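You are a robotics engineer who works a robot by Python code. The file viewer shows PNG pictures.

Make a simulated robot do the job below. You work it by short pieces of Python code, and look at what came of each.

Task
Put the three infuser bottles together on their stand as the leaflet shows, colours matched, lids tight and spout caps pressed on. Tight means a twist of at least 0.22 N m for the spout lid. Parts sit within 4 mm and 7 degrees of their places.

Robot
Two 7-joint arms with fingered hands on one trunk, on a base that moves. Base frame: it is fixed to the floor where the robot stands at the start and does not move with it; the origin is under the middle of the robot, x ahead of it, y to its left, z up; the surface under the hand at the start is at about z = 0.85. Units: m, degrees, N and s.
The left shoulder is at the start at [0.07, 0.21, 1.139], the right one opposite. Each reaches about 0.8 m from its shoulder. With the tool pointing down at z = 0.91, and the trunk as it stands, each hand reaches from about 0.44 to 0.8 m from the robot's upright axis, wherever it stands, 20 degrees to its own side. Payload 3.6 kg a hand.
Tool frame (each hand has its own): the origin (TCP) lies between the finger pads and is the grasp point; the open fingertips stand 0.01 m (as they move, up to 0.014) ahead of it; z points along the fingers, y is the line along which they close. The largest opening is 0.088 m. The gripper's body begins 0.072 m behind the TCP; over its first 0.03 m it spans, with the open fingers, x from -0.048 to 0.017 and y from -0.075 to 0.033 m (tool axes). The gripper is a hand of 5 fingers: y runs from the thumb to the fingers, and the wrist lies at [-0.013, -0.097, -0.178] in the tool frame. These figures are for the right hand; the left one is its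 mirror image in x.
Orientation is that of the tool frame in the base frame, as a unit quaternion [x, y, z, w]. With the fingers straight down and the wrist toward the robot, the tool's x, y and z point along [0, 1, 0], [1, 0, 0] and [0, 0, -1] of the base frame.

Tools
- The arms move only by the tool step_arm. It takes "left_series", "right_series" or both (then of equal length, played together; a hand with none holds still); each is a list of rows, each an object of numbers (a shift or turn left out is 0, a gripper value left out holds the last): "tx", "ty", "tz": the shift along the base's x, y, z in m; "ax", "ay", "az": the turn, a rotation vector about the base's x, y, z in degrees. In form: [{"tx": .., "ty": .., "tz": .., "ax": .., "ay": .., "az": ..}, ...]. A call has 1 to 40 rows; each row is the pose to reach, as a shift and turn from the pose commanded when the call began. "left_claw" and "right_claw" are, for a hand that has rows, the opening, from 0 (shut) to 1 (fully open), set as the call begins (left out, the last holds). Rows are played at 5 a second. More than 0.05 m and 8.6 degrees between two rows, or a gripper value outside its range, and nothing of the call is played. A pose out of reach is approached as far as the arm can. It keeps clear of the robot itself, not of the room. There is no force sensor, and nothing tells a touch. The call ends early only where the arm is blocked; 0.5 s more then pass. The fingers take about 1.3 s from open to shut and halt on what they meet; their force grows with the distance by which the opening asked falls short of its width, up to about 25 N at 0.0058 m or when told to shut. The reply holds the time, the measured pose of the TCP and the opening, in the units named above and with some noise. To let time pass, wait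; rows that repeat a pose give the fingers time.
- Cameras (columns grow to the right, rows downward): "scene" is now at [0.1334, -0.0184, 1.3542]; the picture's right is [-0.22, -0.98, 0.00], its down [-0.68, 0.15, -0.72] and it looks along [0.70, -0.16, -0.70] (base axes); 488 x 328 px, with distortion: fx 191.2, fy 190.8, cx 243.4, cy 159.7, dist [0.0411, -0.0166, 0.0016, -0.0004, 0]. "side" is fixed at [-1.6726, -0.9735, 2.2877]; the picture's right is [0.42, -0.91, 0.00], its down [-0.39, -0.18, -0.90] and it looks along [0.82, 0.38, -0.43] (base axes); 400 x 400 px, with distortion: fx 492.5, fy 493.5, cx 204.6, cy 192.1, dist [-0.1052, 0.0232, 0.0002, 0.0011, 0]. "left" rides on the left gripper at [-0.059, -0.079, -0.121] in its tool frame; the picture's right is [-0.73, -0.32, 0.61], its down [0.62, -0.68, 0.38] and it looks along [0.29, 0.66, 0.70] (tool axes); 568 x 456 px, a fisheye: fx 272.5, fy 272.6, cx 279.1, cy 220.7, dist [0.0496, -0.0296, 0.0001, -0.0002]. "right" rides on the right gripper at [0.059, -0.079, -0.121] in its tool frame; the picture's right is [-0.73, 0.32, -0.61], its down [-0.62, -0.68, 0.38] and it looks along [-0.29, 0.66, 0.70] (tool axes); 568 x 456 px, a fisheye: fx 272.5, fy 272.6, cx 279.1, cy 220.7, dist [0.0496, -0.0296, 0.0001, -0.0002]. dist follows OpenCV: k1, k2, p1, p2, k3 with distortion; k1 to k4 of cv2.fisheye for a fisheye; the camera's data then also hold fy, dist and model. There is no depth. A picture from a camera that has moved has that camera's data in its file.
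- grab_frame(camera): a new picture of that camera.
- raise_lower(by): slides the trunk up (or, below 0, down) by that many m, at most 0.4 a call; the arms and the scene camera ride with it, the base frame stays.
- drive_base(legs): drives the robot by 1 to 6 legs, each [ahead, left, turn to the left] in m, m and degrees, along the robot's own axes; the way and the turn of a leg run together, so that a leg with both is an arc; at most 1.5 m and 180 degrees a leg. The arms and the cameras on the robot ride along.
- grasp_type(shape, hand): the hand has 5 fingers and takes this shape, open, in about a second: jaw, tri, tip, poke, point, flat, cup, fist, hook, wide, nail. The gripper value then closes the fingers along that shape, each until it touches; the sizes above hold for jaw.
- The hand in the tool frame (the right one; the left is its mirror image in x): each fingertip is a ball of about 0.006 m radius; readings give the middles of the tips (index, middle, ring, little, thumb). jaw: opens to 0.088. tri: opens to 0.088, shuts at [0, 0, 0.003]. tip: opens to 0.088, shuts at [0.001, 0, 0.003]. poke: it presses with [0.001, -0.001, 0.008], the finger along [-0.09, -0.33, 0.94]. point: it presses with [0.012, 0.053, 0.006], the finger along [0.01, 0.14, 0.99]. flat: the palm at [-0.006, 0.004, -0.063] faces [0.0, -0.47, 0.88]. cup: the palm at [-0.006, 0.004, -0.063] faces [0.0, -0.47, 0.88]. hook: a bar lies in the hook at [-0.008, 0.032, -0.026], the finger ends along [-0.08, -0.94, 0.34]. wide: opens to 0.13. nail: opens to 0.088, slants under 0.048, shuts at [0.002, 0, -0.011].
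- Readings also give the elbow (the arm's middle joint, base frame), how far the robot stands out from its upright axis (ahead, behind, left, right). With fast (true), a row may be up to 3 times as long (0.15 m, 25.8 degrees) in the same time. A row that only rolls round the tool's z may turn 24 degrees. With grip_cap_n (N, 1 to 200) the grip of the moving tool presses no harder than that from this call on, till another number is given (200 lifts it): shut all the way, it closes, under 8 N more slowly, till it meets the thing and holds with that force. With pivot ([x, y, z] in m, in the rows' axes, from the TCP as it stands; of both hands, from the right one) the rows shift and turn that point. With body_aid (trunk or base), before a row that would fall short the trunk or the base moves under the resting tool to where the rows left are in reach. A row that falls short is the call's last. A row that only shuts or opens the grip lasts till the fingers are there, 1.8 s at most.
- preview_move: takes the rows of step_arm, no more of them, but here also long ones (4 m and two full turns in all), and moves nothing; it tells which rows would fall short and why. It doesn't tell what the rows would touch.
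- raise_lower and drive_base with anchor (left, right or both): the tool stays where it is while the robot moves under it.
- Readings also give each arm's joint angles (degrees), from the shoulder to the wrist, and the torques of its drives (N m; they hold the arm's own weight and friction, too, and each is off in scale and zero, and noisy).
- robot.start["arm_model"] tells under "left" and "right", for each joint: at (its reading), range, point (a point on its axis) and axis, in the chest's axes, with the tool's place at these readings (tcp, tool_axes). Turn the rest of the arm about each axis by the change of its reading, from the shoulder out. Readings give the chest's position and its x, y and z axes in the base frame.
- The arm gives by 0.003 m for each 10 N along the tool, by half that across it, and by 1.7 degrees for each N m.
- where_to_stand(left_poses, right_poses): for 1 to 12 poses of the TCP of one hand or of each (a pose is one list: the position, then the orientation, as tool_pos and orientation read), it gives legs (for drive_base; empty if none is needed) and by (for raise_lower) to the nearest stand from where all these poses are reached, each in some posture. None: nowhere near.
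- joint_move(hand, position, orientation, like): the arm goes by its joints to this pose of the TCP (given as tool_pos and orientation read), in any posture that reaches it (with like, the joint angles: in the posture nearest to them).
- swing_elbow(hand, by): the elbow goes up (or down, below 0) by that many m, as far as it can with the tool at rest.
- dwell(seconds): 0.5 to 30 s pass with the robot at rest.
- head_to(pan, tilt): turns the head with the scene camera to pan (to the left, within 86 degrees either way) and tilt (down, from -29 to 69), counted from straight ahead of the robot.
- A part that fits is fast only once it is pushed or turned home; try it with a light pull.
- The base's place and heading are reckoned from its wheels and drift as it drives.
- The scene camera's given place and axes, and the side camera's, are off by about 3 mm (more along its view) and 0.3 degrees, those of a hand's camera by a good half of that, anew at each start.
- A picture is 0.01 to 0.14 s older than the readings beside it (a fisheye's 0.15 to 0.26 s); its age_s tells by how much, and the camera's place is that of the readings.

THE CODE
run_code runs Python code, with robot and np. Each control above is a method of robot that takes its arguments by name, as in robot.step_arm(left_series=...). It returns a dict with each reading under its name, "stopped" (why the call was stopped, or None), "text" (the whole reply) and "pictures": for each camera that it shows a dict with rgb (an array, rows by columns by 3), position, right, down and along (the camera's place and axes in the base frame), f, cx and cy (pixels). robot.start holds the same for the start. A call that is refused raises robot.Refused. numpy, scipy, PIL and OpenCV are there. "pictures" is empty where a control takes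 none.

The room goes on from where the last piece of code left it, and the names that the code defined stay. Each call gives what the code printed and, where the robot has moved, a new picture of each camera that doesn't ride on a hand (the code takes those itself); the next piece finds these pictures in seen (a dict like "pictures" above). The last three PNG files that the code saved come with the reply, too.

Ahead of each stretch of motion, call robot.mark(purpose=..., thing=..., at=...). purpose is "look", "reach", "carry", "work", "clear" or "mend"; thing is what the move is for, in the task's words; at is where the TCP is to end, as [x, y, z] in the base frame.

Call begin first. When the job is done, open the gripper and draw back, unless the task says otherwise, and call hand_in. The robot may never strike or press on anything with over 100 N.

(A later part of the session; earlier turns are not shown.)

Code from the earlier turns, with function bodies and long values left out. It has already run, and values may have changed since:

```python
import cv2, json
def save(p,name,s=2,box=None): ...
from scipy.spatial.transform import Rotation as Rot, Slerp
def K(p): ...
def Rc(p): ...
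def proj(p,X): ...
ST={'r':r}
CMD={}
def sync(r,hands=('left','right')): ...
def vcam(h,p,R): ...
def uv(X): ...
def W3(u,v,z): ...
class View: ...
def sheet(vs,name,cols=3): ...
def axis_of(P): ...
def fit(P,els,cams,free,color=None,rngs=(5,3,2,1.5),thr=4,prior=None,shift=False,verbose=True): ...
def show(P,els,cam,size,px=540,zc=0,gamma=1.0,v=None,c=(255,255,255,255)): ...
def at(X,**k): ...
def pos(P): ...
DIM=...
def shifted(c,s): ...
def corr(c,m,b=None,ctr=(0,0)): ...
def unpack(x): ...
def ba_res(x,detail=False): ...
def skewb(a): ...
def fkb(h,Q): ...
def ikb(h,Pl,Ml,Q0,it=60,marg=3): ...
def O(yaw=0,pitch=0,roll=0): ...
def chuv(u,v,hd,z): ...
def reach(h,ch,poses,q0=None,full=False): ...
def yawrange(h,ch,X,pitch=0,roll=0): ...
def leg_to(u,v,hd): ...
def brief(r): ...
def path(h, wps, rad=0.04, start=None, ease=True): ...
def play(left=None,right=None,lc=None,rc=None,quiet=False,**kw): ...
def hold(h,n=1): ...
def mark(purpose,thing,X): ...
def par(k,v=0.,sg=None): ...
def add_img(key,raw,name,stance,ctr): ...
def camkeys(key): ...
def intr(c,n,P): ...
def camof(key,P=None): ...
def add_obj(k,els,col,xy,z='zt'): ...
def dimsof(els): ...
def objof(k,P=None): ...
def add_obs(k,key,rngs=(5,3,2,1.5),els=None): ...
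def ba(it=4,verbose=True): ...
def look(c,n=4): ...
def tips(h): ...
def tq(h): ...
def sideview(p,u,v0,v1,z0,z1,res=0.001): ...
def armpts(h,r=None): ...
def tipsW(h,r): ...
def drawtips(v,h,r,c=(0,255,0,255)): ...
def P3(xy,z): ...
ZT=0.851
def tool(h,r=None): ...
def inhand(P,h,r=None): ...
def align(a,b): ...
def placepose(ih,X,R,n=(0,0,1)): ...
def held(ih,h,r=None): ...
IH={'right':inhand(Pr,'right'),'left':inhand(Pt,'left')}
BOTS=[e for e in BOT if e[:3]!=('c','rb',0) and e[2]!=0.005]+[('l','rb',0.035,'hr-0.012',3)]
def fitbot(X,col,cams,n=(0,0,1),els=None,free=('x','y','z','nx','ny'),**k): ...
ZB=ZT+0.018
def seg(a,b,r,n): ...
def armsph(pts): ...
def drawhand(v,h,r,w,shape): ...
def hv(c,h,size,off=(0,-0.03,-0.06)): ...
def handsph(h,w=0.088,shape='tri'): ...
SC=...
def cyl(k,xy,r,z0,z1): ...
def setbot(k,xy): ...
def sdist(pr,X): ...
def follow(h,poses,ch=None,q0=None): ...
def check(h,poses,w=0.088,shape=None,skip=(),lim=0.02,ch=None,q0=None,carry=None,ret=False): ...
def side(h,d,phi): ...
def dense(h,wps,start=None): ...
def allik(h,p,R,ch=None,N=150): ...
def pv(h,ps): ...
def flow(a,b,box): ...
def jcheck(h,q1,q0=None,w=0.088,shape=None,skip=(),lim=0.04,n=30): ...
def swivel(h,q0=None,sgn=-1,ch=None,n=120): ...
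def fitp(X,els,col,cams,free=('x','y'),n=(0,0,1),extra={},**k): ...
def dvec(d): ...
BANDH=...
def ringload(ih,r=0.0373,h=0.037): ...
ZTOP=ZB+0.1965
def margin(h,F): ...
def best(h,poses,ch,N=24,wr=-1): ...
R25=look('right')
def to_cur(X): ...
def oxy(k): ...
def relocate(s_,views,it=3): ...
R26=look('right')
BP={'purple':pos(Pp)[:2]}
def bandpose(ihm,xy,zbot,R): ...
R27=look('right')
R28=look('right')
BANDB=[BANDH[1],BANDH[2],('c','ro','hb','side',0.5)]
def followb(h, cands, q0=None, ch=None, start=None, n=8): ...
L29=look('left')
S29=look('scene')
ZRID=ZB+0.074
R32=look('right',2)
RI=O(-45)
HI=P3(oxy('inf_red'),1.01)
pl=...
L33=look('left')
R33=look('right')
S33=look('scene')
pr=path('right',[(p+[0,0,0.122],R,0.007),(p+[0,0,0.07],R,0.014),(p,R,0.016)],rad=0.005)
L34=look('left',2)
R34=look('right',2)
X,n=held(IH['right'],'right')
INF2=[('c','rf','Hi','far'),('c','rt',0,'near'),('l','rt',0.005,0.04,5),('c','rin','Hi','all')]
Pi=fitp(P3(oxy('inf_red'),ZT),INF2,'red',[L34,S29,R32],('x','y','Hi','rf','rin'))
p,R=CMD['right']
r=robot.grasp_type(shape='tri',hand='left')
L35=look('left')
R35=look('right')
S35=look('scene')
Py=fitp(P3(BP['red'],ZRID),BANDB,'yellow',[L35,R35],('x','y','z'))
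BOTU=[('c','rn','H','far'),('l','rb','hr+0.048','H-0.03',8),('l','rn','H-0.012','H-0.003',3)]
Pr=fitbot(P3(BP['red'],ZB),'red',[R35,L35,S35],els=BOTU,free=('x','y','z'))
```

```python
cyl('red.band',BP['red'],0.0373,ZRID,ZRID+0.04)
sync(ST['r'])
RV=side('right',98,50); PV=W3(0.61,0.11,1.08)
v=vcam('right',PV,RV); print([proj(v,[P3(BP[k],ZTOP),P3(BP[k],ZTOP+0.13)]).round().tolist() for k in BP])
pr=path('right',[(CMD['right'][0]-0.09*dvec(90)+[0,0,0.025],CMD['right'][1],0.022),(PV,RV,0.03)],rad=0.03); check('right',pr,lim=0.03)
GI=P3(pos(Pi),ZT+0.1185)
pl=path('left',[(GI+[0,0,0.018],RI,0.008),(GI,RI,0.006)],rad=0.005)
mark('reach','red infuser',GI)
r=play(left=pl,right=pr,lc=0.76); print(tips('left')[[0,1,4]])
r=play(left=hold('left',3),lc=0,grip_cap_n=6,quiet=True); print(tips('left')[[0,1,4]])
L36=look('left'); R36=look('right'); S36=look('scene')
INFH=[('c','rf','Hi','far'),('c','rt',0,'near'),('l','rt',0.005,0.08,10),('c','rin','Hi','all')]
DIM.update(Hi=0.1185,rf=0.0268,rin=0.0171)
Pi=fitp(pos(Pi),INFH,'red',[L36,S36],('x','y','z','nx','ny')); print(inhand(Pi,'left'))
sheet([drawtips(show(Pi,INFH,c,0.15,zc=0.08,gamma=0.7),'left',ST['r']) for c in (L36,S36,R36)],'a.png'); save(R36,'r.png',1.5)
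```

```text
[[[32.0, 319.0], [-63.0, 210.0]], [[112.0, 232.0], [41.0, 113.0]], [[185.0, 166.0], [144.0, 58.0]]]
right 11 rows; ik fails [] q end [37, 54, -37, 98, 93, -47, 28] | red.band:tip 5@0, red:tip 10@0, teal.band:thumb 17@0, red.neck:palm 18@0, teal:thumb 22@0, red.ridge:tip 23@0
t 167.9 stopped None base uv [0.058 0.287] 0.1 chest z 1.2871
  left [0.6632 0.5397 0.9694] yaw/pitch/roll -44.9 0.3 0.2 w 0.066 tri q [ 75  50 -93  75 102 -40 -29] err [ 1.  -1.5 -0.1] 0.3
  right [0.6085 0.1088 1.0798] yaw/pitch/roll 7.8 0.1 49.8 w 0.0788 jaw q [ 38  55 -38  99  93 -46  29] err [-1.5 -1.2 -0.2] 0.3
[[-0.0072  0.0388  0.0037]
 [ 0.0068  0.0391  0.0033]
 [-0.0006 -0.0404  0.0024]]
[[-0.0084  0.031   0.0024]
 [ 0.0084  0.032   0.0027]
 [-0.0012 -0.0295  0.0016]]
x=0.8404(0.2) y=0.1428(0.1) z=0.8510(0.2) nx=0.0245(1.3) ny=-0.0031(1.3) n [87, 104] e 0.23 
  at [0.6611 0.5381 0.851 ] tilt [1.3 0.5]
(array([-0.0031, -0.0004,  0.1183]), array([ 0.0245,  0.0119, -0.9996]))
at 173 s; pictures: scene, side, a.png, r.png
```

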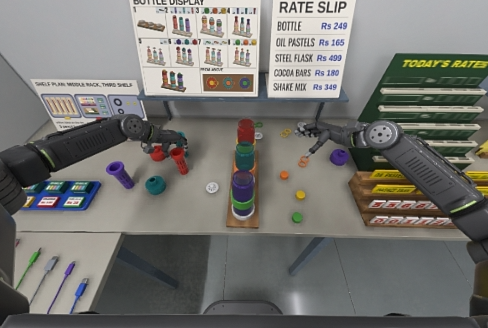

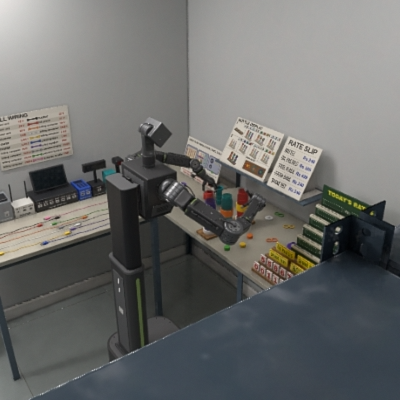

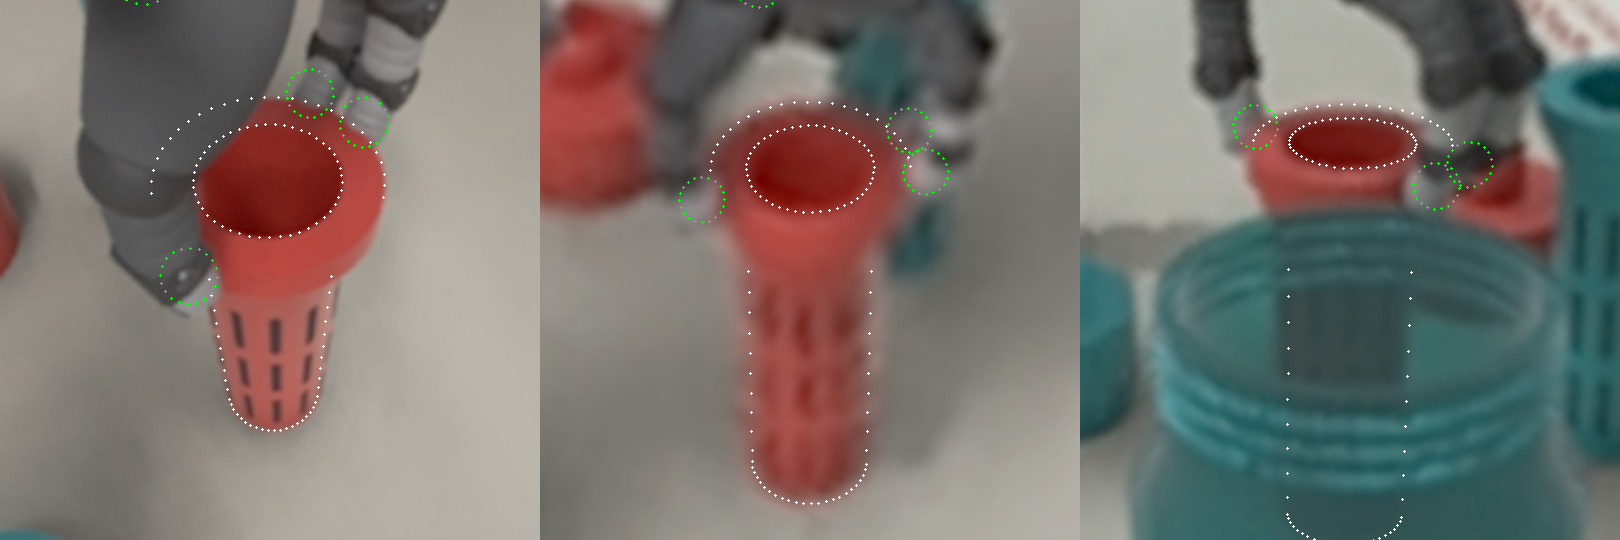

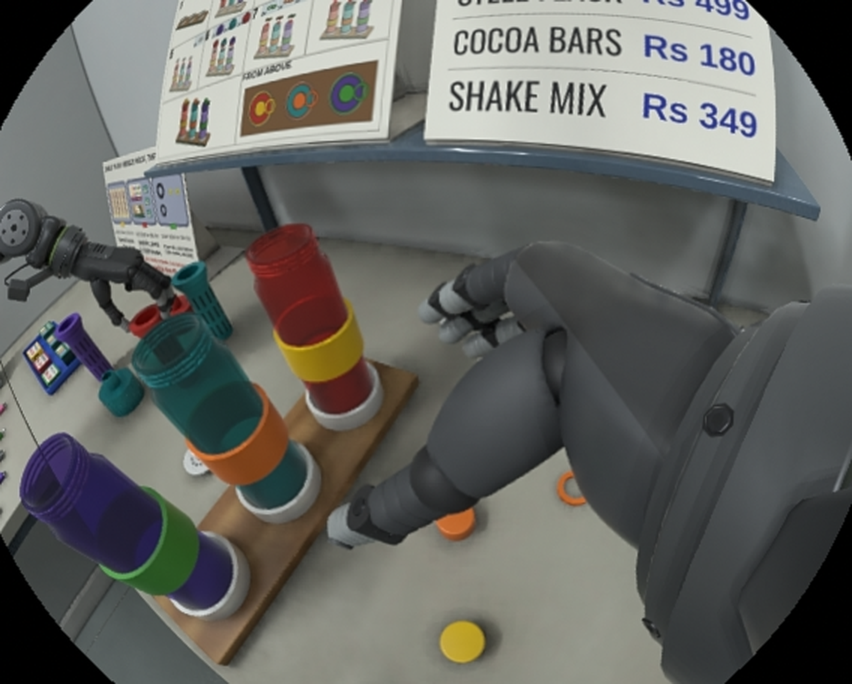

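```python
for k in BP:
    P=fitbot(P3(BP[k],ZB),k,[R36,S36],els=BOTU,free=('x','y'),verbose=False); print(k,(uv(pos(P)[:2]-BP[k])*1000).round(1)); BP[k]=pos(P)[:2]; setbot(k,BP[k])
def rodload(ih,L,r,n=6): return np.array([ih[0]+ih[1]*z for z in np.linspace(r*0.7,L-r,n)]),np.full(n,r)
def carry_inf(col,Rp_,via=None):
    sync(ST['r']); SC.pop('inf_'+col,None); p0,R0c=CMD['left']
    p,R=placepose(IH['left'],P3(BP[col],ZTOP+0.012),Rp_)
    mid=via if via is not None else P3(p0[:2]*0.6+p[:2]*0.4,1.215)
    pl=path('left',[(p0+[0,0,0.05],R0c,0.02),(mid,Slerp([0,1],Rot.concatenate([R0c,R]))(0.6),0.04),(p+[0,0,0.018],R,0.035),(p,R,0.012)],rad=0.03)
    check('left',pl,w=0.055,lim=0.03,skip=('table',),carry=rodload(IH['left'],0.118,0.02)); t=pv('left',pl+[(p-[0,0,0.125],R)]); print(t); assert t.startswith('every')
    mark('carry',col+' infuser',p-[0,0,0.123])
    play(left=pl); print(tips('left')[[0,1,4]])
    cs=[look(c) for c in ('left','scene','right')]
    X,n=held(IH['left'],'left'); P=fitp(X,INFH,col,cs,('x','y','z','nx','ny'),n); IH['left']=inhand(P,'left'); print(IH['left'],'bottle',uv(BP[col]))
    sheet([show(P,INFH,c,0.18,zc=0.05,gamma=0.7).circ(P3(BP[col],ZTOP),0.0275,c=(0,255,0,255)) for c in cs],'a.png'); return P
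IH['left']=inhand(Pi,'left')
Pi=carry_inf('red',O(-50))
```

```text
bottom [0.4841 0.2898 0.869 ] top [0.4841 0.2898 1.0656] tilt [0. 0.]
purple [-0.1 -1.7]
  bottom [0.5985 0.2844 0.869 ] top [0.5985 0.2844 1.0656] tilt [0. 0.]
teal [-2.  -2.3]
  bottom [0.7122 0.2815 0.869 ] top [0.7122 0.2815 1.0656] tilt [0. 0.]
red [-1.3 -2.8]
left 15 rows; ik fails [] q end [99, 14, -90, 58, 99, -59, -7] | red.neck:load 6@14
every row is in reach
t 179.8 stopped None base uv [0.058 0.287] 0.1 chest z 1.2846
  left [0.7119 0.2836 1.196 ] yaw/pitch/roll -50.2 0.3 1.1 w 0.0488 tri q [100  14 -90  58 100 -59  -7] err [0.3 1.3 0.1] 0.5
  right [0.6088 0.1094 1.08  ] yaw/pitch/roll 7.8 0.1 49.8 w 0.0788 jaw q [ 38  56 -38  99  93 -46  29] err [0.2 0.3 0.2] 0.0
[[-0.0073  0.0311  0.0039]
 [ 0.0084  0.032   0.0027]
 [ 0.0007 -0.0293  0.0034]]
x=0.7624(0.5) y=-0.1038(0.3) z=1.0782(0.1) nx=-0.0165(4.1) ny=-0.0172(2.9) n [66, 116, 100] e 0.41 
  at [0.7147 0.285  1.0782] tilt [-0.3 -1.3]
(array([ 0.0007, -0.    ,  0.1178]), array([ 0.0002,  0.0198, -0.9998])) bottle [0.7122 0.2815]
at 183 s; pictures: scene, side, a.png
```

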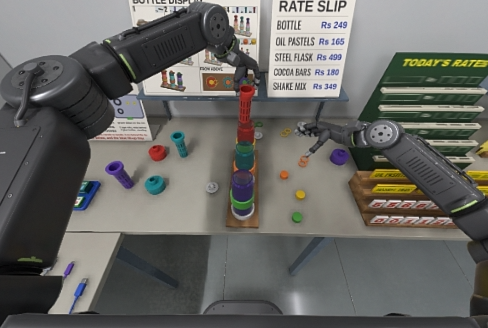

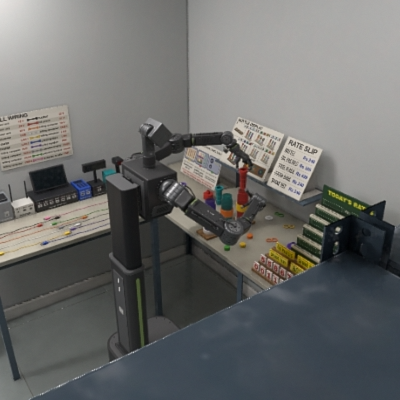

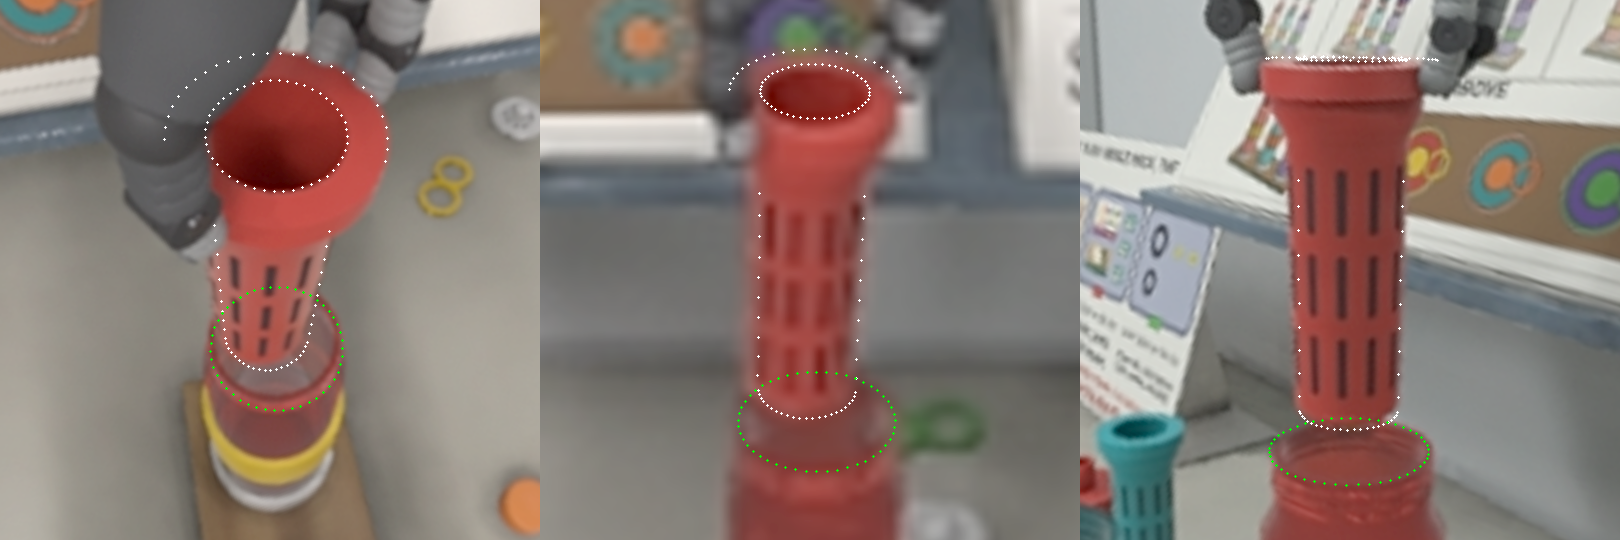

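```python
cs=[look(c) for c in ('left','scene','right')]
INFB=[('c','rf','Hi','far'),('c','rt-0.0003',0,'near'),('l','rt',0.003,0.08,14),('c','rin','Hi','all'),('l','rf','Hi-0.0065','Hi-0.0015',3)]
def chroma(c,col):
    # picture in which only the part's hue is bright, slots closed
    a=c['rgb'].astype(np.float32); s_=a.sum(2,keepdims=True)+20; n_=a/s_
    w={'red':[1,-.5,-.5],'teal':[-1,.5,.5],'purple':[0.1,-1,0.9]}[col]; g=np.clip(n_@np.array(w,np.float32)*700,0,110); return g
sheet([View(c,pos(Pi)+[0,0,0.01],0.08,540,gamma=0.8).circ(pos(Pi),0.017).circ(P3(BP['red'],ZTOP),0.0275,c=(0,255,0,255)) for c in cs]+[View(c,pos(Pi)+axis_of(Pi)*0.11,0.08,540,gamma=0.8).circ(pos(Pi)+axis_of(Pi)*0.1185,0.0268) for c in cs],'a.png')
print(brief(robot.dwell(seconds=0.5)))
cs=[look(c) for c in ('left','scene','right')]
Pi=fitp(pos(Pi)+W3(0.001,0.003,0),INFB,'red',cs,('x','y','z','nx','ny'),axis_of(Pi)+W3(0,-0.02,0),rngs=(3,2,2,1.5))
sheet([show(Pi,INFB,c,0.18,zc=0.05,gamma=0.7).circ(P3(BP['red'],ZTOP),0.0275,c=(0,255,0,255)) for c in cs],'b.png')
```

```text
t 190.7 stopped None base uv [0.058 0.287] 0.1 chest z 1.2846
  left [0.7119 0.2835 1.196 ] yaw/pitch/roll -50.2 0.3 1.1 w 0.0488 tri q [100  14 -90  58 100 -59  -7] err [0.2 1.1 0.1] 0.5
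  right [0.6088 0.1093 1.0799] yaw/pitch/roll 7.8 0.1 49.8 w 0.0788 jaw q [ 38  56 -38  99  93 -46  29] err [0.2 0.2 0.1] 0.0
None
x=0.7654(0.2) y=-0.1033(0.3) z=1.0780(0.1) nx=-0.0402(2.0) ny=-0.0246(2.6) n [100, 128, 105] e 0.38 
  at [0.717 0.287 1.078] tilt [-1.3 -2.4]
at 194 s; pictures: scene, side, a.png, b.png
```

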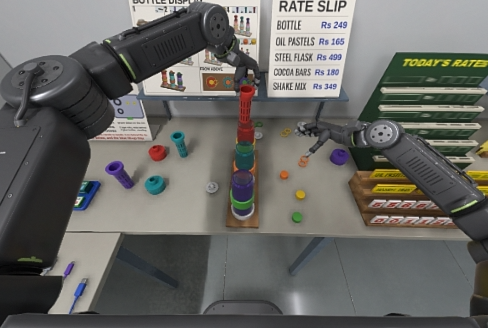

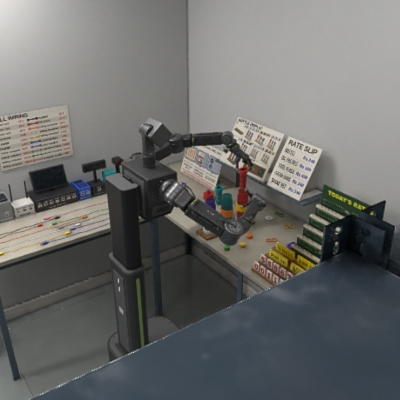

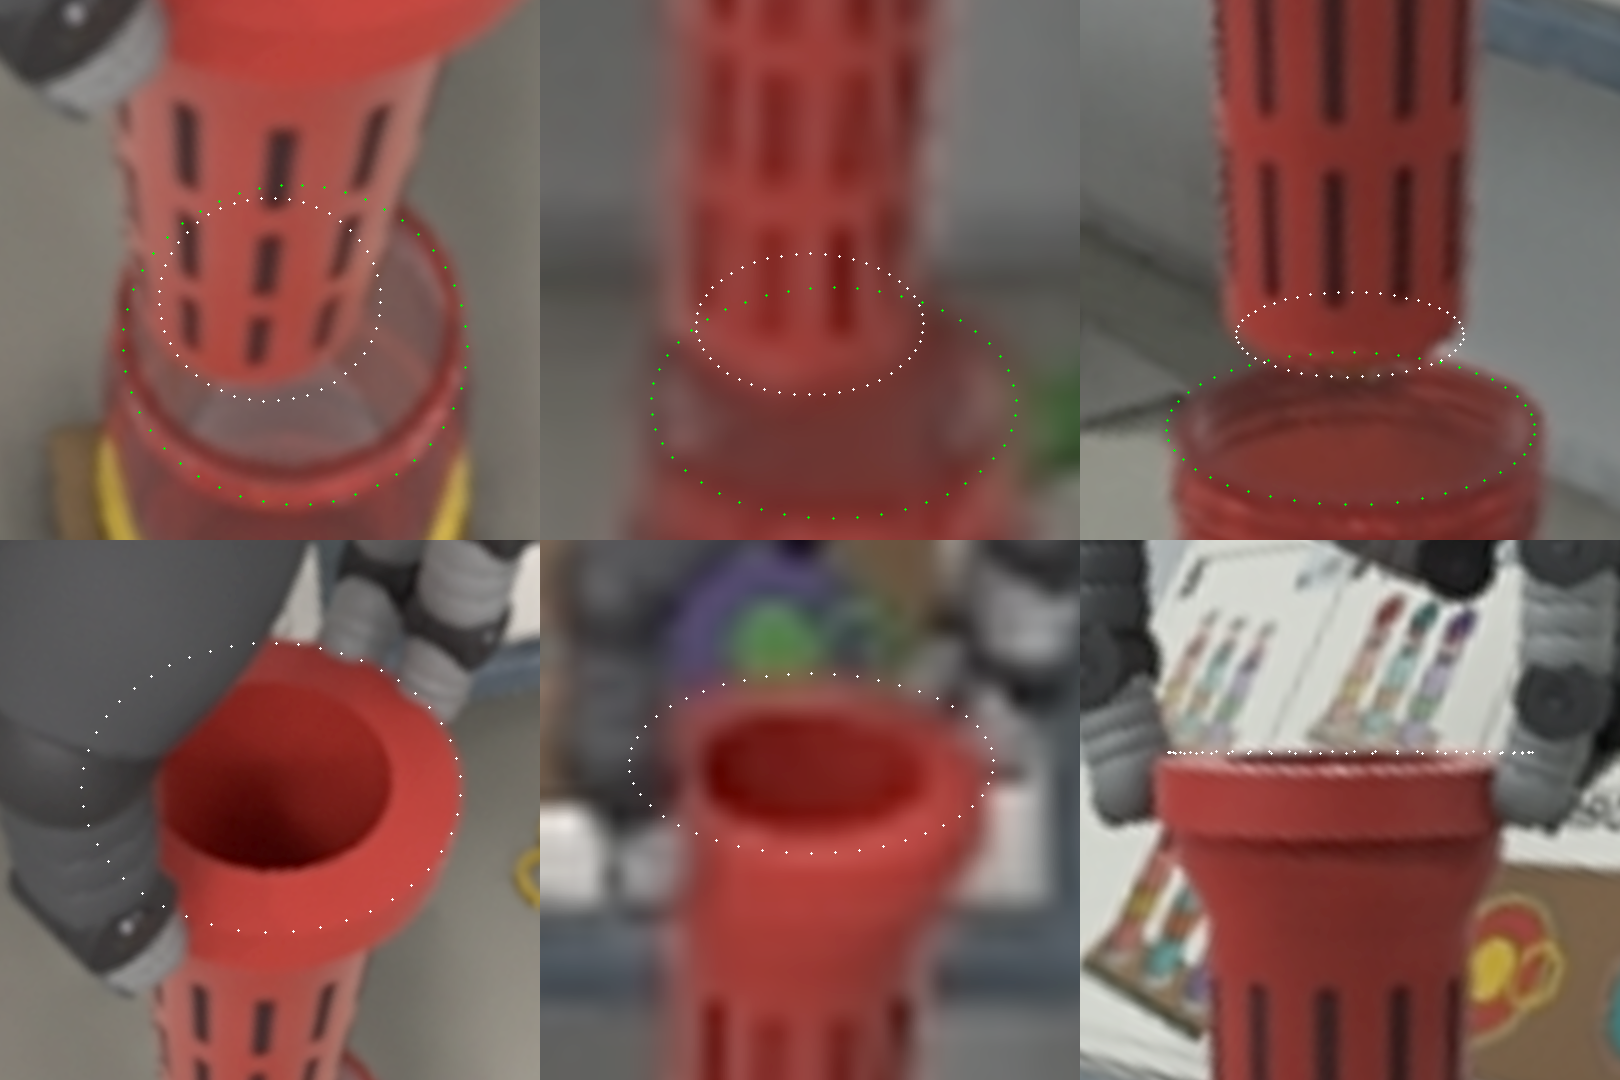

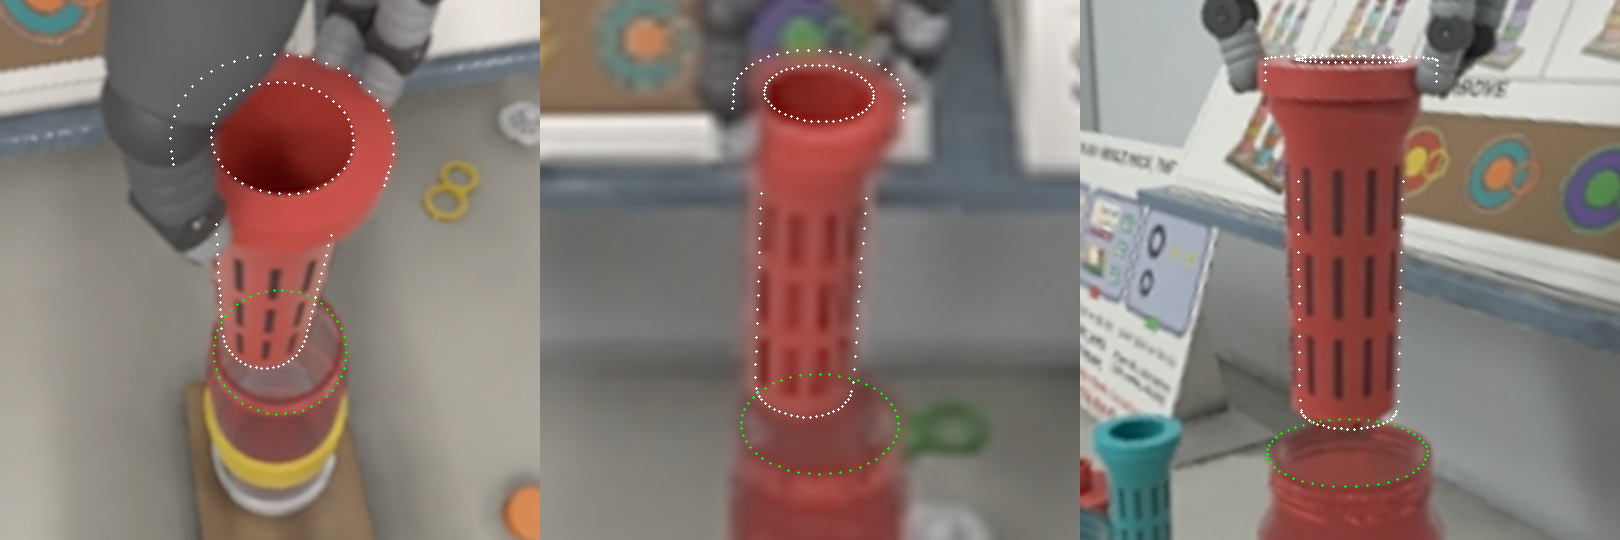

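```python
def dpose(a,b): return ((b['raw']['position']-a['raw']['position'])*1000).round(1),np.degrees(Rot.from_matrix(Rc(a['raw']).T@Rc(b['raw'])).as_rotvec()).round(2)
def flow2(a,b,box):
    g=lambda c:cv2.cvtColor(c['rgb'],cv2.COLOR_RGB2GRAY).astype(np.float32)[box[1]:box[3],box[0]:box[2]]
    A,B=g(a),g(b); B=(B-B.mean())/B.std()*A.std()+A.mean(); return cv2.findTransformECC(A,B,np.eye(2,3,dtype=np.float32),cv2.MOTION_TRANSLATION)[1][:,2].round(2)
print(dpose(R36,cs[2]),flow2(R36,cs[2],(280,10,480,120)))
print(dpose(R25,R26),flow2(R25,R26,(400,70,520,160))); print(dpose(R26,R27),flow2(R26,R27,(400,70,520,160))); print(dpose(R27,R28),flow2(R27,R28,(400,70,520,160)))
print(dpose(L33,L34),flow2(L33,L34,(60,40,200,120)),dpose(L34,L35),flow2(L34,L35,(60,40,200,120)))
INFT=[('c','rf','Hi','far'),('c','rin','Hi','all'),('l','rf','Hi-0.0075','Hi-0.0015',3),('c','r1',0.004,'near'),('c','r2',0.085,'side',0.1),('c','(r1+r2)/2',0.045,'side',0.1)]
P=fitp(pos(Pi),INFT,'red',cs,('x','y','z','nx','ny','r1','r2'),axis_of(Pi),extra=dict(r1=0.0175,r2=0.019),rngs=(3,2,2,1.5),shift=0.5)
for c in cs:
    B_=fit(at(P3(BP['red'],ZB),**DIM),[('c','rn','H','all'),('l','rn','H-0.012','H-0.003',3),('l','rb','H-0.07','H-0.035',5)],[c],['x','y'],'red',rngs=(3,2,1.5),verbose=False,prior={'x':0.003,'y':0.003}); print(c['name'],uv(pos(B_)))
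```

```text
(array([-0.1, -1.3, -0.2]), array([0.14, 0.05, 0.11])) [-0.94 -0.26]
(array([-1.1, -2.1, -0.7]), array([0.08, 0.07, 0.12])) [-0.21 -0.31]
(array([-0.1, -0.1, -0.1]), array([0.  , 0.  , 0.01])) [0.01 0.01]
(array([0., 0., 0.]), array([ 0., -0., -0.])) [-0.02 -0.03]
(array([-0.5,  0. ,  1. ]), array([ 0.05, -0.07, -0.04])) [0.16 0.56] (array([ 0.3, -0. , -0.2]), array([-0.  ,  0.02, -0.01])) [ 0.02 -0.33]
x=0.7603(0.5) y=-0.1036(0.6) z=1.0798(0.4) nx=-0.0274(2.3) ny=-0.0204(2.2) r1=0.0171(0.2) r2=0.0190(0.2) n [79, 104, 100] e 0.19 [[-3.7, 3.6], [-0.9, 0.4], [0.1, 1.5]]
  at [0.7127 0.2842 1.0798] tilt [-0.8 -1.8]
left [0.712  0.2828 0.869 ]
scene [0.7112 0.2824 0.869 ]
right [0.7109 0.2779 0.869 ]
at 194 s; pictures: none, as the robot has not moved
```

```python
DIM.update(r1=0.0171,r2=0.019); par('d.r1',0.0171,0.01); par('d.r2',0.019,0.01)
BP['red']=W3(0.7115,0.2822,0)[:2]
Xb=W3(0.7142,0.2857,1.079); nb=W3(-0.017,-0.033,1); Pi.update(x=Xb[0],y=Xb[1],z=Xb[2],nx=nb[0],ny=nb[1])
sync(ST['r']); IH['left']=inhand(Pi,'left')
ZINF=ZTOP+0.009-0.1185
p,R=placepose(IH['left'],P3(BP['red'],ZINF+0.003),CMD['left'][1])
pl=path('left',[(p+[0,0,0.115],R,0.006),(p+[0,0,0.02],R,0.02),(p,R,0.007)],rad=0.005)
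r=play(left=pl); print(tips('left')[[0,1,4]])
L37=look('left'); R37=look('right'); S37=look('scene')
X,n=held(IH['left'],'left'); print(uv(X+n*0.1185))
sheet([View(c,P3(BP['red'],ZTOP),0.1,540,gamma=0.7).circ(P3(BP['red'],ZTOP),0.0275,c=(0,255,0,255)).circ(X+n*0.1185,0.0268,n) for c in (L37,S37,R37)],'a.png')
```

```text
t 198.4 stopped None base uv [0.058 0.287] 0.1 chest z 1.2923
  left [0.7115 0.2832 1.0761] yaw/pitch/roll -50.3 1.4 -0.6 w 0.048 tri q [ 88  16 -94  61  96 -46  -8] err [ 0.3 -0.7  0.1] 0.4
  right [0.6087 0.1093 1.0799] yaw/pitch/roll 7.8 0.1 49.8 w 0.0788 jaw q [ 37  55 -38  99  93 -45  28] err [-0.1  0.   0. ] 0.0
[[-0.007   0.0303  0.0038]
 [ 0.0078  0.0297  0.0036]
 [ 0.0002 -0.0295  0.0031]]
[0.7118 0.2815 1.0776]
at 202 s; pictures: scene, side, a.png
```

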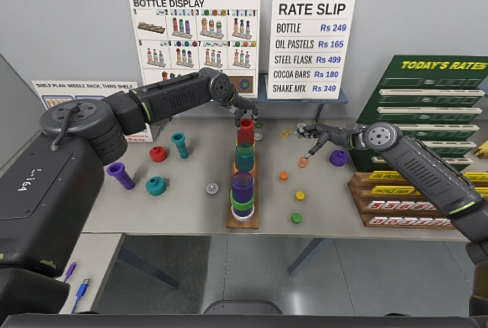

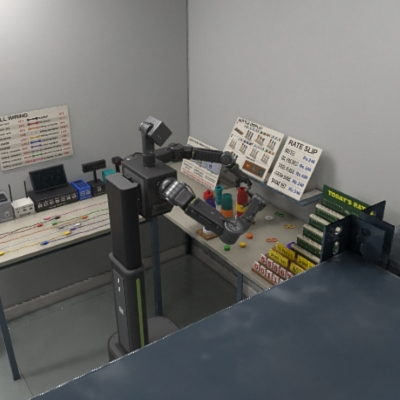

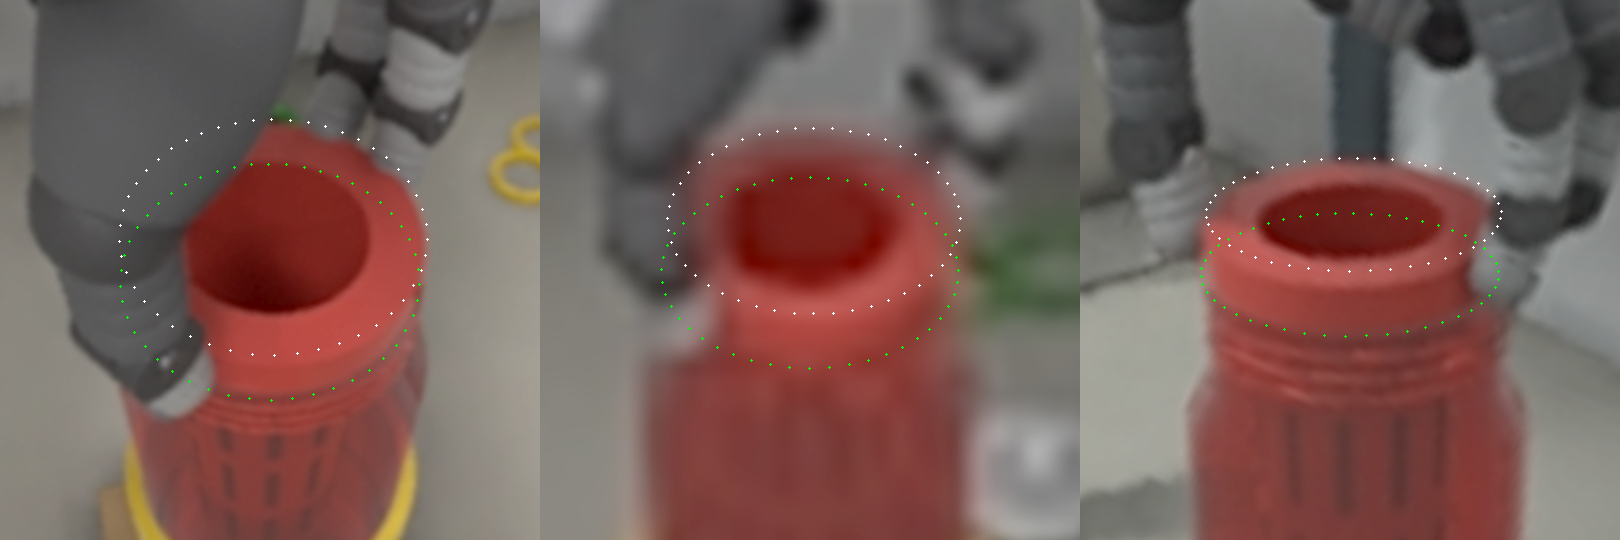

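```python
def release(h,claw,dz=0.0015,n=2):
    p,R=CMD[h]; return play(**{h:[(p-[0,0,dz],R)]*n,('lc' if h=='left' else 'rc'):claw},quiet=True)
mark('clear','red infuser',CMD['left'][0]+[0,0,0.04])
release('left',0.78)
cyl('red.inf',BP['red'],0.027,ZTOP,ZTOP+0.009)
sync(ST['r']); RI=O(-22); GI=P3(oxy('inf_teal'),ZT+0.1185)
pl=path('left',[(CMD['left'][0]+[0,0,0.04],CMD['left'][1],0.02),(W3(0.715,0.47,1.10),O(-30)),(GI+[0,0,0.035],RI,0.025)],rad=0.03)
check('left',pl+path('left',[(GI,RI)],start=pl[-1]),w=0.068,lim=0.04); print(pv('left',pl+[(GI,RI)]))
mark('reach','teal infuser',GI)
play(left=pl)
L38=look('left'); R38=look('right'); S38=look('scene')
INFTOP=[('c','rf','Hi','far'),('c','rin','Hi','all'),('l','rf','Hi-0.0075','Hi-0.0015',3)]
P=fitp(P3(BP['red'],ZINF),INFTOP,'red',[R38,S38],('x','y','z'),rngs=(3,2,1.5)); print('top',P['z']+0.1185-ZTOP)
Pi=fitp(P3(oxy('inf_teal'),ZT),INFT,'teal',[L38],('x','y')); print(uv(oxy('inf_teal')))
sheet([show(P,INFTOP,R38,0.1,zc=0.11,gamma=0.7),show(P,INFTOP,S38,0.1,zc=0.11,gamma=0.7),show(Pi,INFT,L38,0.12,zc=0.1,gamma=0.7)],'a.png')
```

```text
left 14 rows; ik fails [] q end [77, 34, -95, 48, 98, -37, -12] | inf_teal:tip 7@13, red.inf:tip 8@0, red.neck:tip 14@0, leaflet:palm 25@12, shelf:palm 28@12, red:tip 37@0
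every row is in reach
t 207.8 stopped None base uv [0.058 0.287] 0.1 chest z 1.2876
  left [0.7512 0.5581 1.0027] yaw/pitch/roll -22.3 -0.2 0.2 w 0.0704 tri q [ 82  37 -97  54  96 -40  -8] err [-1.   1.2 -1.8] 0.4
  right [0.6088 0.1101 1.0798] yaw/pitch/roll 7.8 0.1 49.8 w 0.0788 jaw q [ 38  56 -38  99  93 -46  29] err [ 0.   0.8 -0.1] 0.0
x=0.7598(0.2) y=-0.1051(0.1) z=0.9556(0.1) n [79, 79] e 0.13 
  at [0.713  0.2826 0.9556] tilt [0. 0.]
top 0.008608489244069206
x=0.9287(0.0) y=0.1153(0.0) n [90] e 0.19 
  at [0.7516 0.5577 0.851 ] tilt [0. 0.]
[0.7522 0.5569]
at 211 s; pictures: scene, side, a.png
```

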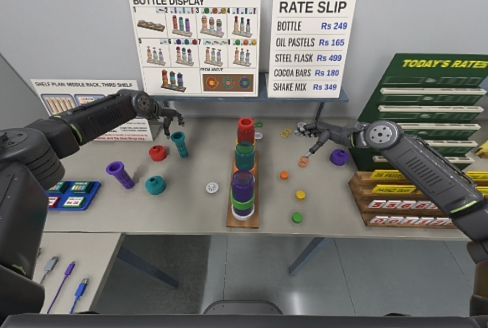

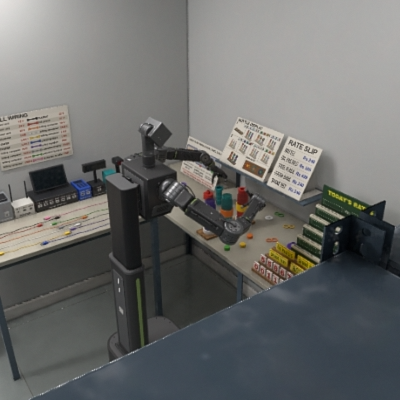

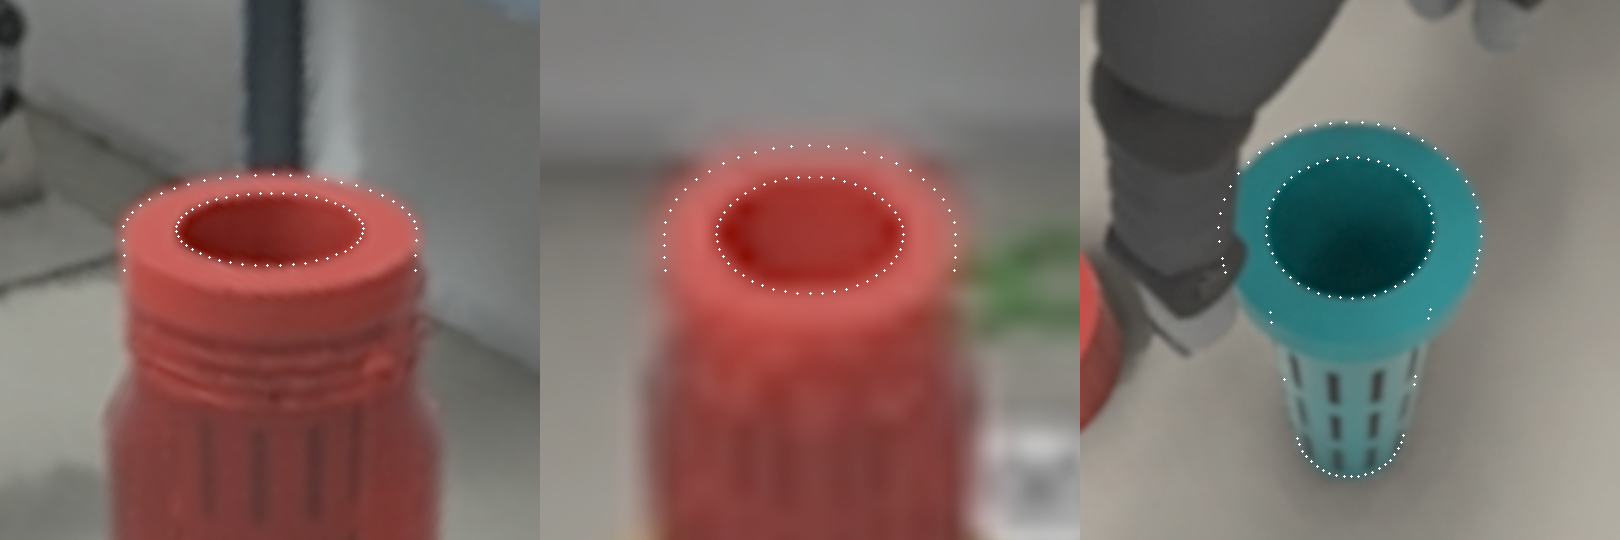

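```python
def pick_inf(col,P,RI):
    sync(ST['r']); G=P3(pos(P),ZT+0.118)
    play(left=path('left',[(G+[0,0,0.018],RI,0.008),(G,RI,0.006)],rad=0.005),lc=0.76)
    play(left=hold('left',3),lc=0,grip_cap_n=6,quiet=True); print(tips('left')[[0,1,4]])
    c=look('left',3); P=fitp(pos(P),INFT,col,[c],('x','y','z','nx','ny'),prior={'z':0.001}); IH['left']=inhand(P,'left'); print(IH['left'])
    sheet([drawtips(show(P,INFT,c,0.15,zc=0.08,gamma=0.7),'left',ST['r'])],'b.png'); return P
INFH=INFT
Pi=pick_inf('teal',Pi,RI)
assert abs(IH['left'][1][2])>0.99
Pi=carry_inf('teal',O(-55),via=W3(0.66,0.43,1.21))
```

```text
t 215.0 stopped None base uv [0.058 0.287] 0.1 chest z 1.2876
  left [0.7507 0.5586 0.9701] yaw/pitch/roll -21.9 -0.2 -0.4 w 0.0644 tri q [ 78  35 -95  50  97 -38 -10] err [-0.9  0.9  1.1] 0.5
  right [0.6088 0.1101 1.0798] yaw/pitch/roll 7.8 0.1 49.8 w 0.0788 jaw q [ 38  56 -38  99  93 -46  29] err [0. 0. 0.] 0.0
[[-0.0076  0.0283  0.0031]
 [ 0.0085  0.0305  0.0032]
 [-0.0004 -0.032   0.0031]]
x=0.9310(0.1) y=0.1120(0.1) z=0.8497(0.2) nx=-0.0161(1.1) ny=0.0371(1.3) n [75] e 0.15 
  at [0.7552 0.5559 0.8497] tilt [-1.8  1.4]
(array([0.    , 0.0056, 0.1202]), array([ 0.003 , -0.0416, -0.9991]))
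left 16 rows; ik fails [] q end [104, 27, -93, 91, 96, -59, 11] | teal.neck:load 6@15, leaflet:palm 27@1
every row is in reach
t 224.3 stopped None base uv [0.058 0.287] 0.1 chest z 1.2872
  left [0.5982 0.2849 1.1966] yaw/pitch/roll -54.9 -2.3 0.5 w 0.0482 tri q [105  28 -93  92  96 -59  11] err [ 0.3  0.2 -1.3] 0.3
  right [0.6087 0.1094 1.0797] yaw/pitch/roll 7.8 0.1 49.8 w 0.0788 jaw q [ 38  55 -38  99  93 -46  29] err [-0.  -0.6 -0.1] 0.0
[[-0.0076  0.0283  0.0031]
 [ 0.0084  0.0289  0.0041]
 [-0.0002 -0.0305  0.003 ]]
x=0.6592(0.2) y=-0.0456(0.2) z=1.0782(0.1) nx=0.0204(1.9) ny=-0.0008(1.7) n [77, 104, 76] e 0.28 
  at [0.5962 0.2849 1.0782] tilt [1.  0.5]
(array([-0.0025,  0.0036,  0.1184]), array([ 0.0282, -0.0368, -0.9989])) bottle [0.5985 0.2844]
at 228 s; pictures: scene, side, b.png, a.png
```

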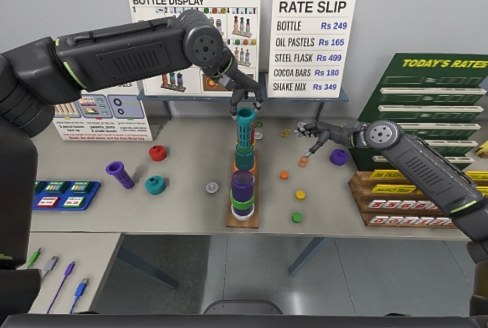

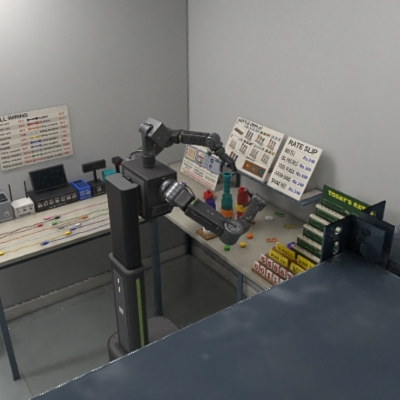

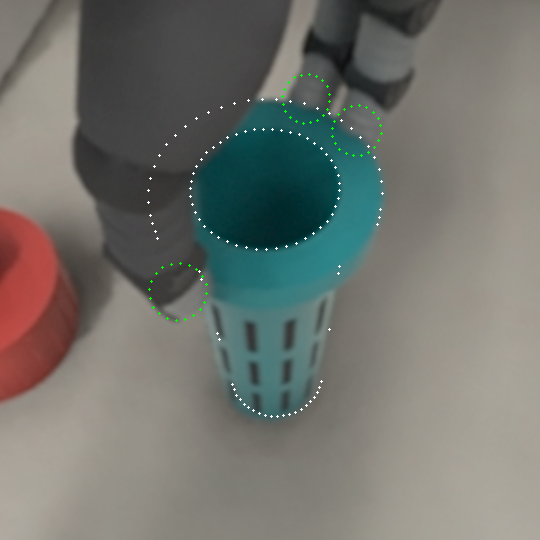

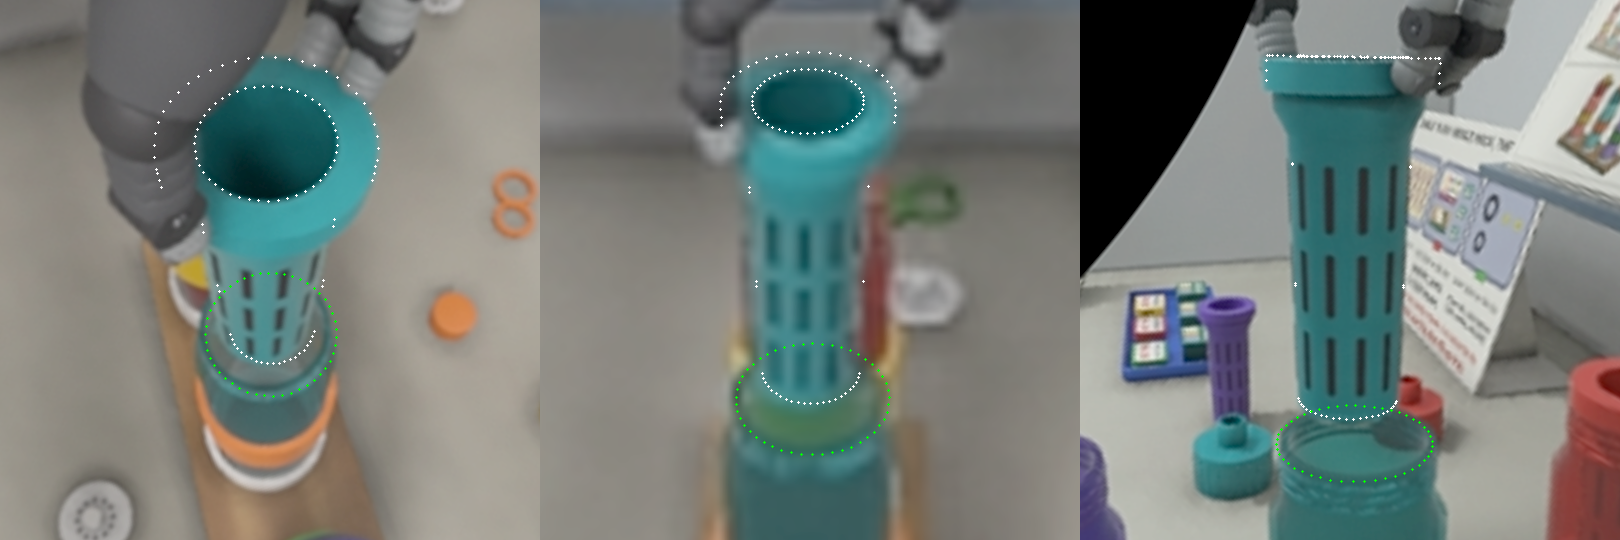

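```python
BP['teal']=W3(0.599,0.2855,0)[:2]
def put_inf(col):
    sync(ST['r']); p,R=placepose(IH['left'],P3(BP[col],ZINF+0.002),CMD['left'][1])
    play(left=path('left',[(p+[0,0,0.115],R,0.007),(p+[0,0,0.02],R,0.02),(p,R,0.007)],rad=0.005)); print(tips('left')[[0,1,4]])
    cs=[look(c,3) for c in ('left','scene','right')]
    X,n=held(IH['left'],'left'); P=fitp(X,INFTOP,col,cs,('x','y','z'),n,rngs=(3,2,1.5)); gap=P['z']-ZINF; print('gap',gap)
    sheet([show(P,INFTOP,c,0.1,zc=0.11,gamma=0.7) for c in cs],'b.png'); return gap
gap=put_inf('teal')
if gap<0.004:
    mark('clear','teal infuser',CMD['left'][0]+[0,0,0.04]); release('left',0.78)
    cyl('teal.inf',BP['teal'],0.027,ZTOP,ZTOP+0.009)
    sync(ST['r']); RI=O(-35); GI=P3(oxy('inf_purple'),ZT+0.1185)
    pl=path('left',[(CMD['left'][0]+[0,0,0.04],CMD['left'][1],0.02),(W3(0.61,0.55,1.10),O(-45)),(GI+[0,0,0.035],RI,0.03)],rad=0.03)
    check('left',pl+path('left',[(GI,RI)],start=pl[-1]),w=0.068,lim=0.04); t=pv('left',pl+[(GI,RI)]); print(t); assert t.startswith('every')
    mark('reach','purple infuser',GI); play(left=pl)
    L39=look('left'); R39=look('right'); S39=look('scene')
    P=fitp(P3(BP['teal'],ZINF),INFTOP,'teal',[R39,S39],('x','y','z'),rngs=(3,2,1.5)); print('top',P['z']+0.1185-ZTOP)
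    Pi=fitp(P3(oxy('inf_purple'),ZT),INFT,'purple',[L39],('x','y')); print(uv(oxy('inf_purple')))
    sheet([show(P,INFTOP,R39,0.1,zc=0.11,gamma=0.7),show(P,INFTOP,S39,0.1,zc=0.11,gamma=0.7),show(Pi,INFT,L39,0.12,zc=0.1,gamma=0.7)],'a.png')
```

```text
t 232.0 stopped None base uv [0.058 0.287] 0.1 chest z 1.285
  left [0.5994 0.2834 1.0784] yaw/pitch/roll -54.7 -2.0 1.4 w 0.0481 tri q [  95   28 -101   95   82  -48   16] err [ 0.6 -1.   2. ] 0.3
  right [0.6088 0.1095 1.0797] yaw/pitch/roll 7.8 0.1 49.8 w 0.0788 jaw q [ 38  56 -38  99  93 -46  29] err [0.1 0.  0. ] 0.0
[[-0.0076  0.0283  0.0031]
 [ 0.0084  0.0289  0.0041]
 [-0.0002 -0.0305  0.003 ]]
x=0.6597(0.1) y=-0.0469(0.1) z=0.9574(0.1) n [63, 74, 70] e 0.30 
  at [0.5973 0.2841 0.9574] tilt [0.1 0.2]
gap 0.001370765219371517
left 18 rows; ik fails [] q end [76, 71, -97, 73, 122, -41, -52] | inf_purple:tip 7@17, teal.inf:tip 8@0, teal.neck:tip 14@0, teal:tip 36@0
every row is in reach
t 240.4 stopped None base uv [0.058 0.287] 0.1 chest z 1.2899
  left [0.5887 0.7364 1.0061] yaw/pitch/roll -34.8 0.1 -0.0 w 0.0702 tri q [ 78  74 -94  77 118 -45 -47] err [-3.1  0.   1.6] 0.2
  right [0.6088 0.1106 1.0792] yaw/pitch/roll 7.8 0.1 49.8 w 0.0788 jaw q [ 38  55 -38  99  93 -46  29] err [ 0.   1.2 -0.5] 0.0
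x=0.6622(0.1) y=-0.0466(0.1) z=0.9562(0.1) n [79, 79] e 0.10 
  at [0.5993 0.2855 0.9562] tilt [0. 0.]
top 0.009165436750653955
x=0.8791(0.0) y=0.3489(0.0) n [92] e 0.20 
  at [0.5934 0.7365 0.851 ] tilt [0. 0.]
[0.5919 0.7364]
at 244 s; pictures: scene, side, b.png, a.png
```

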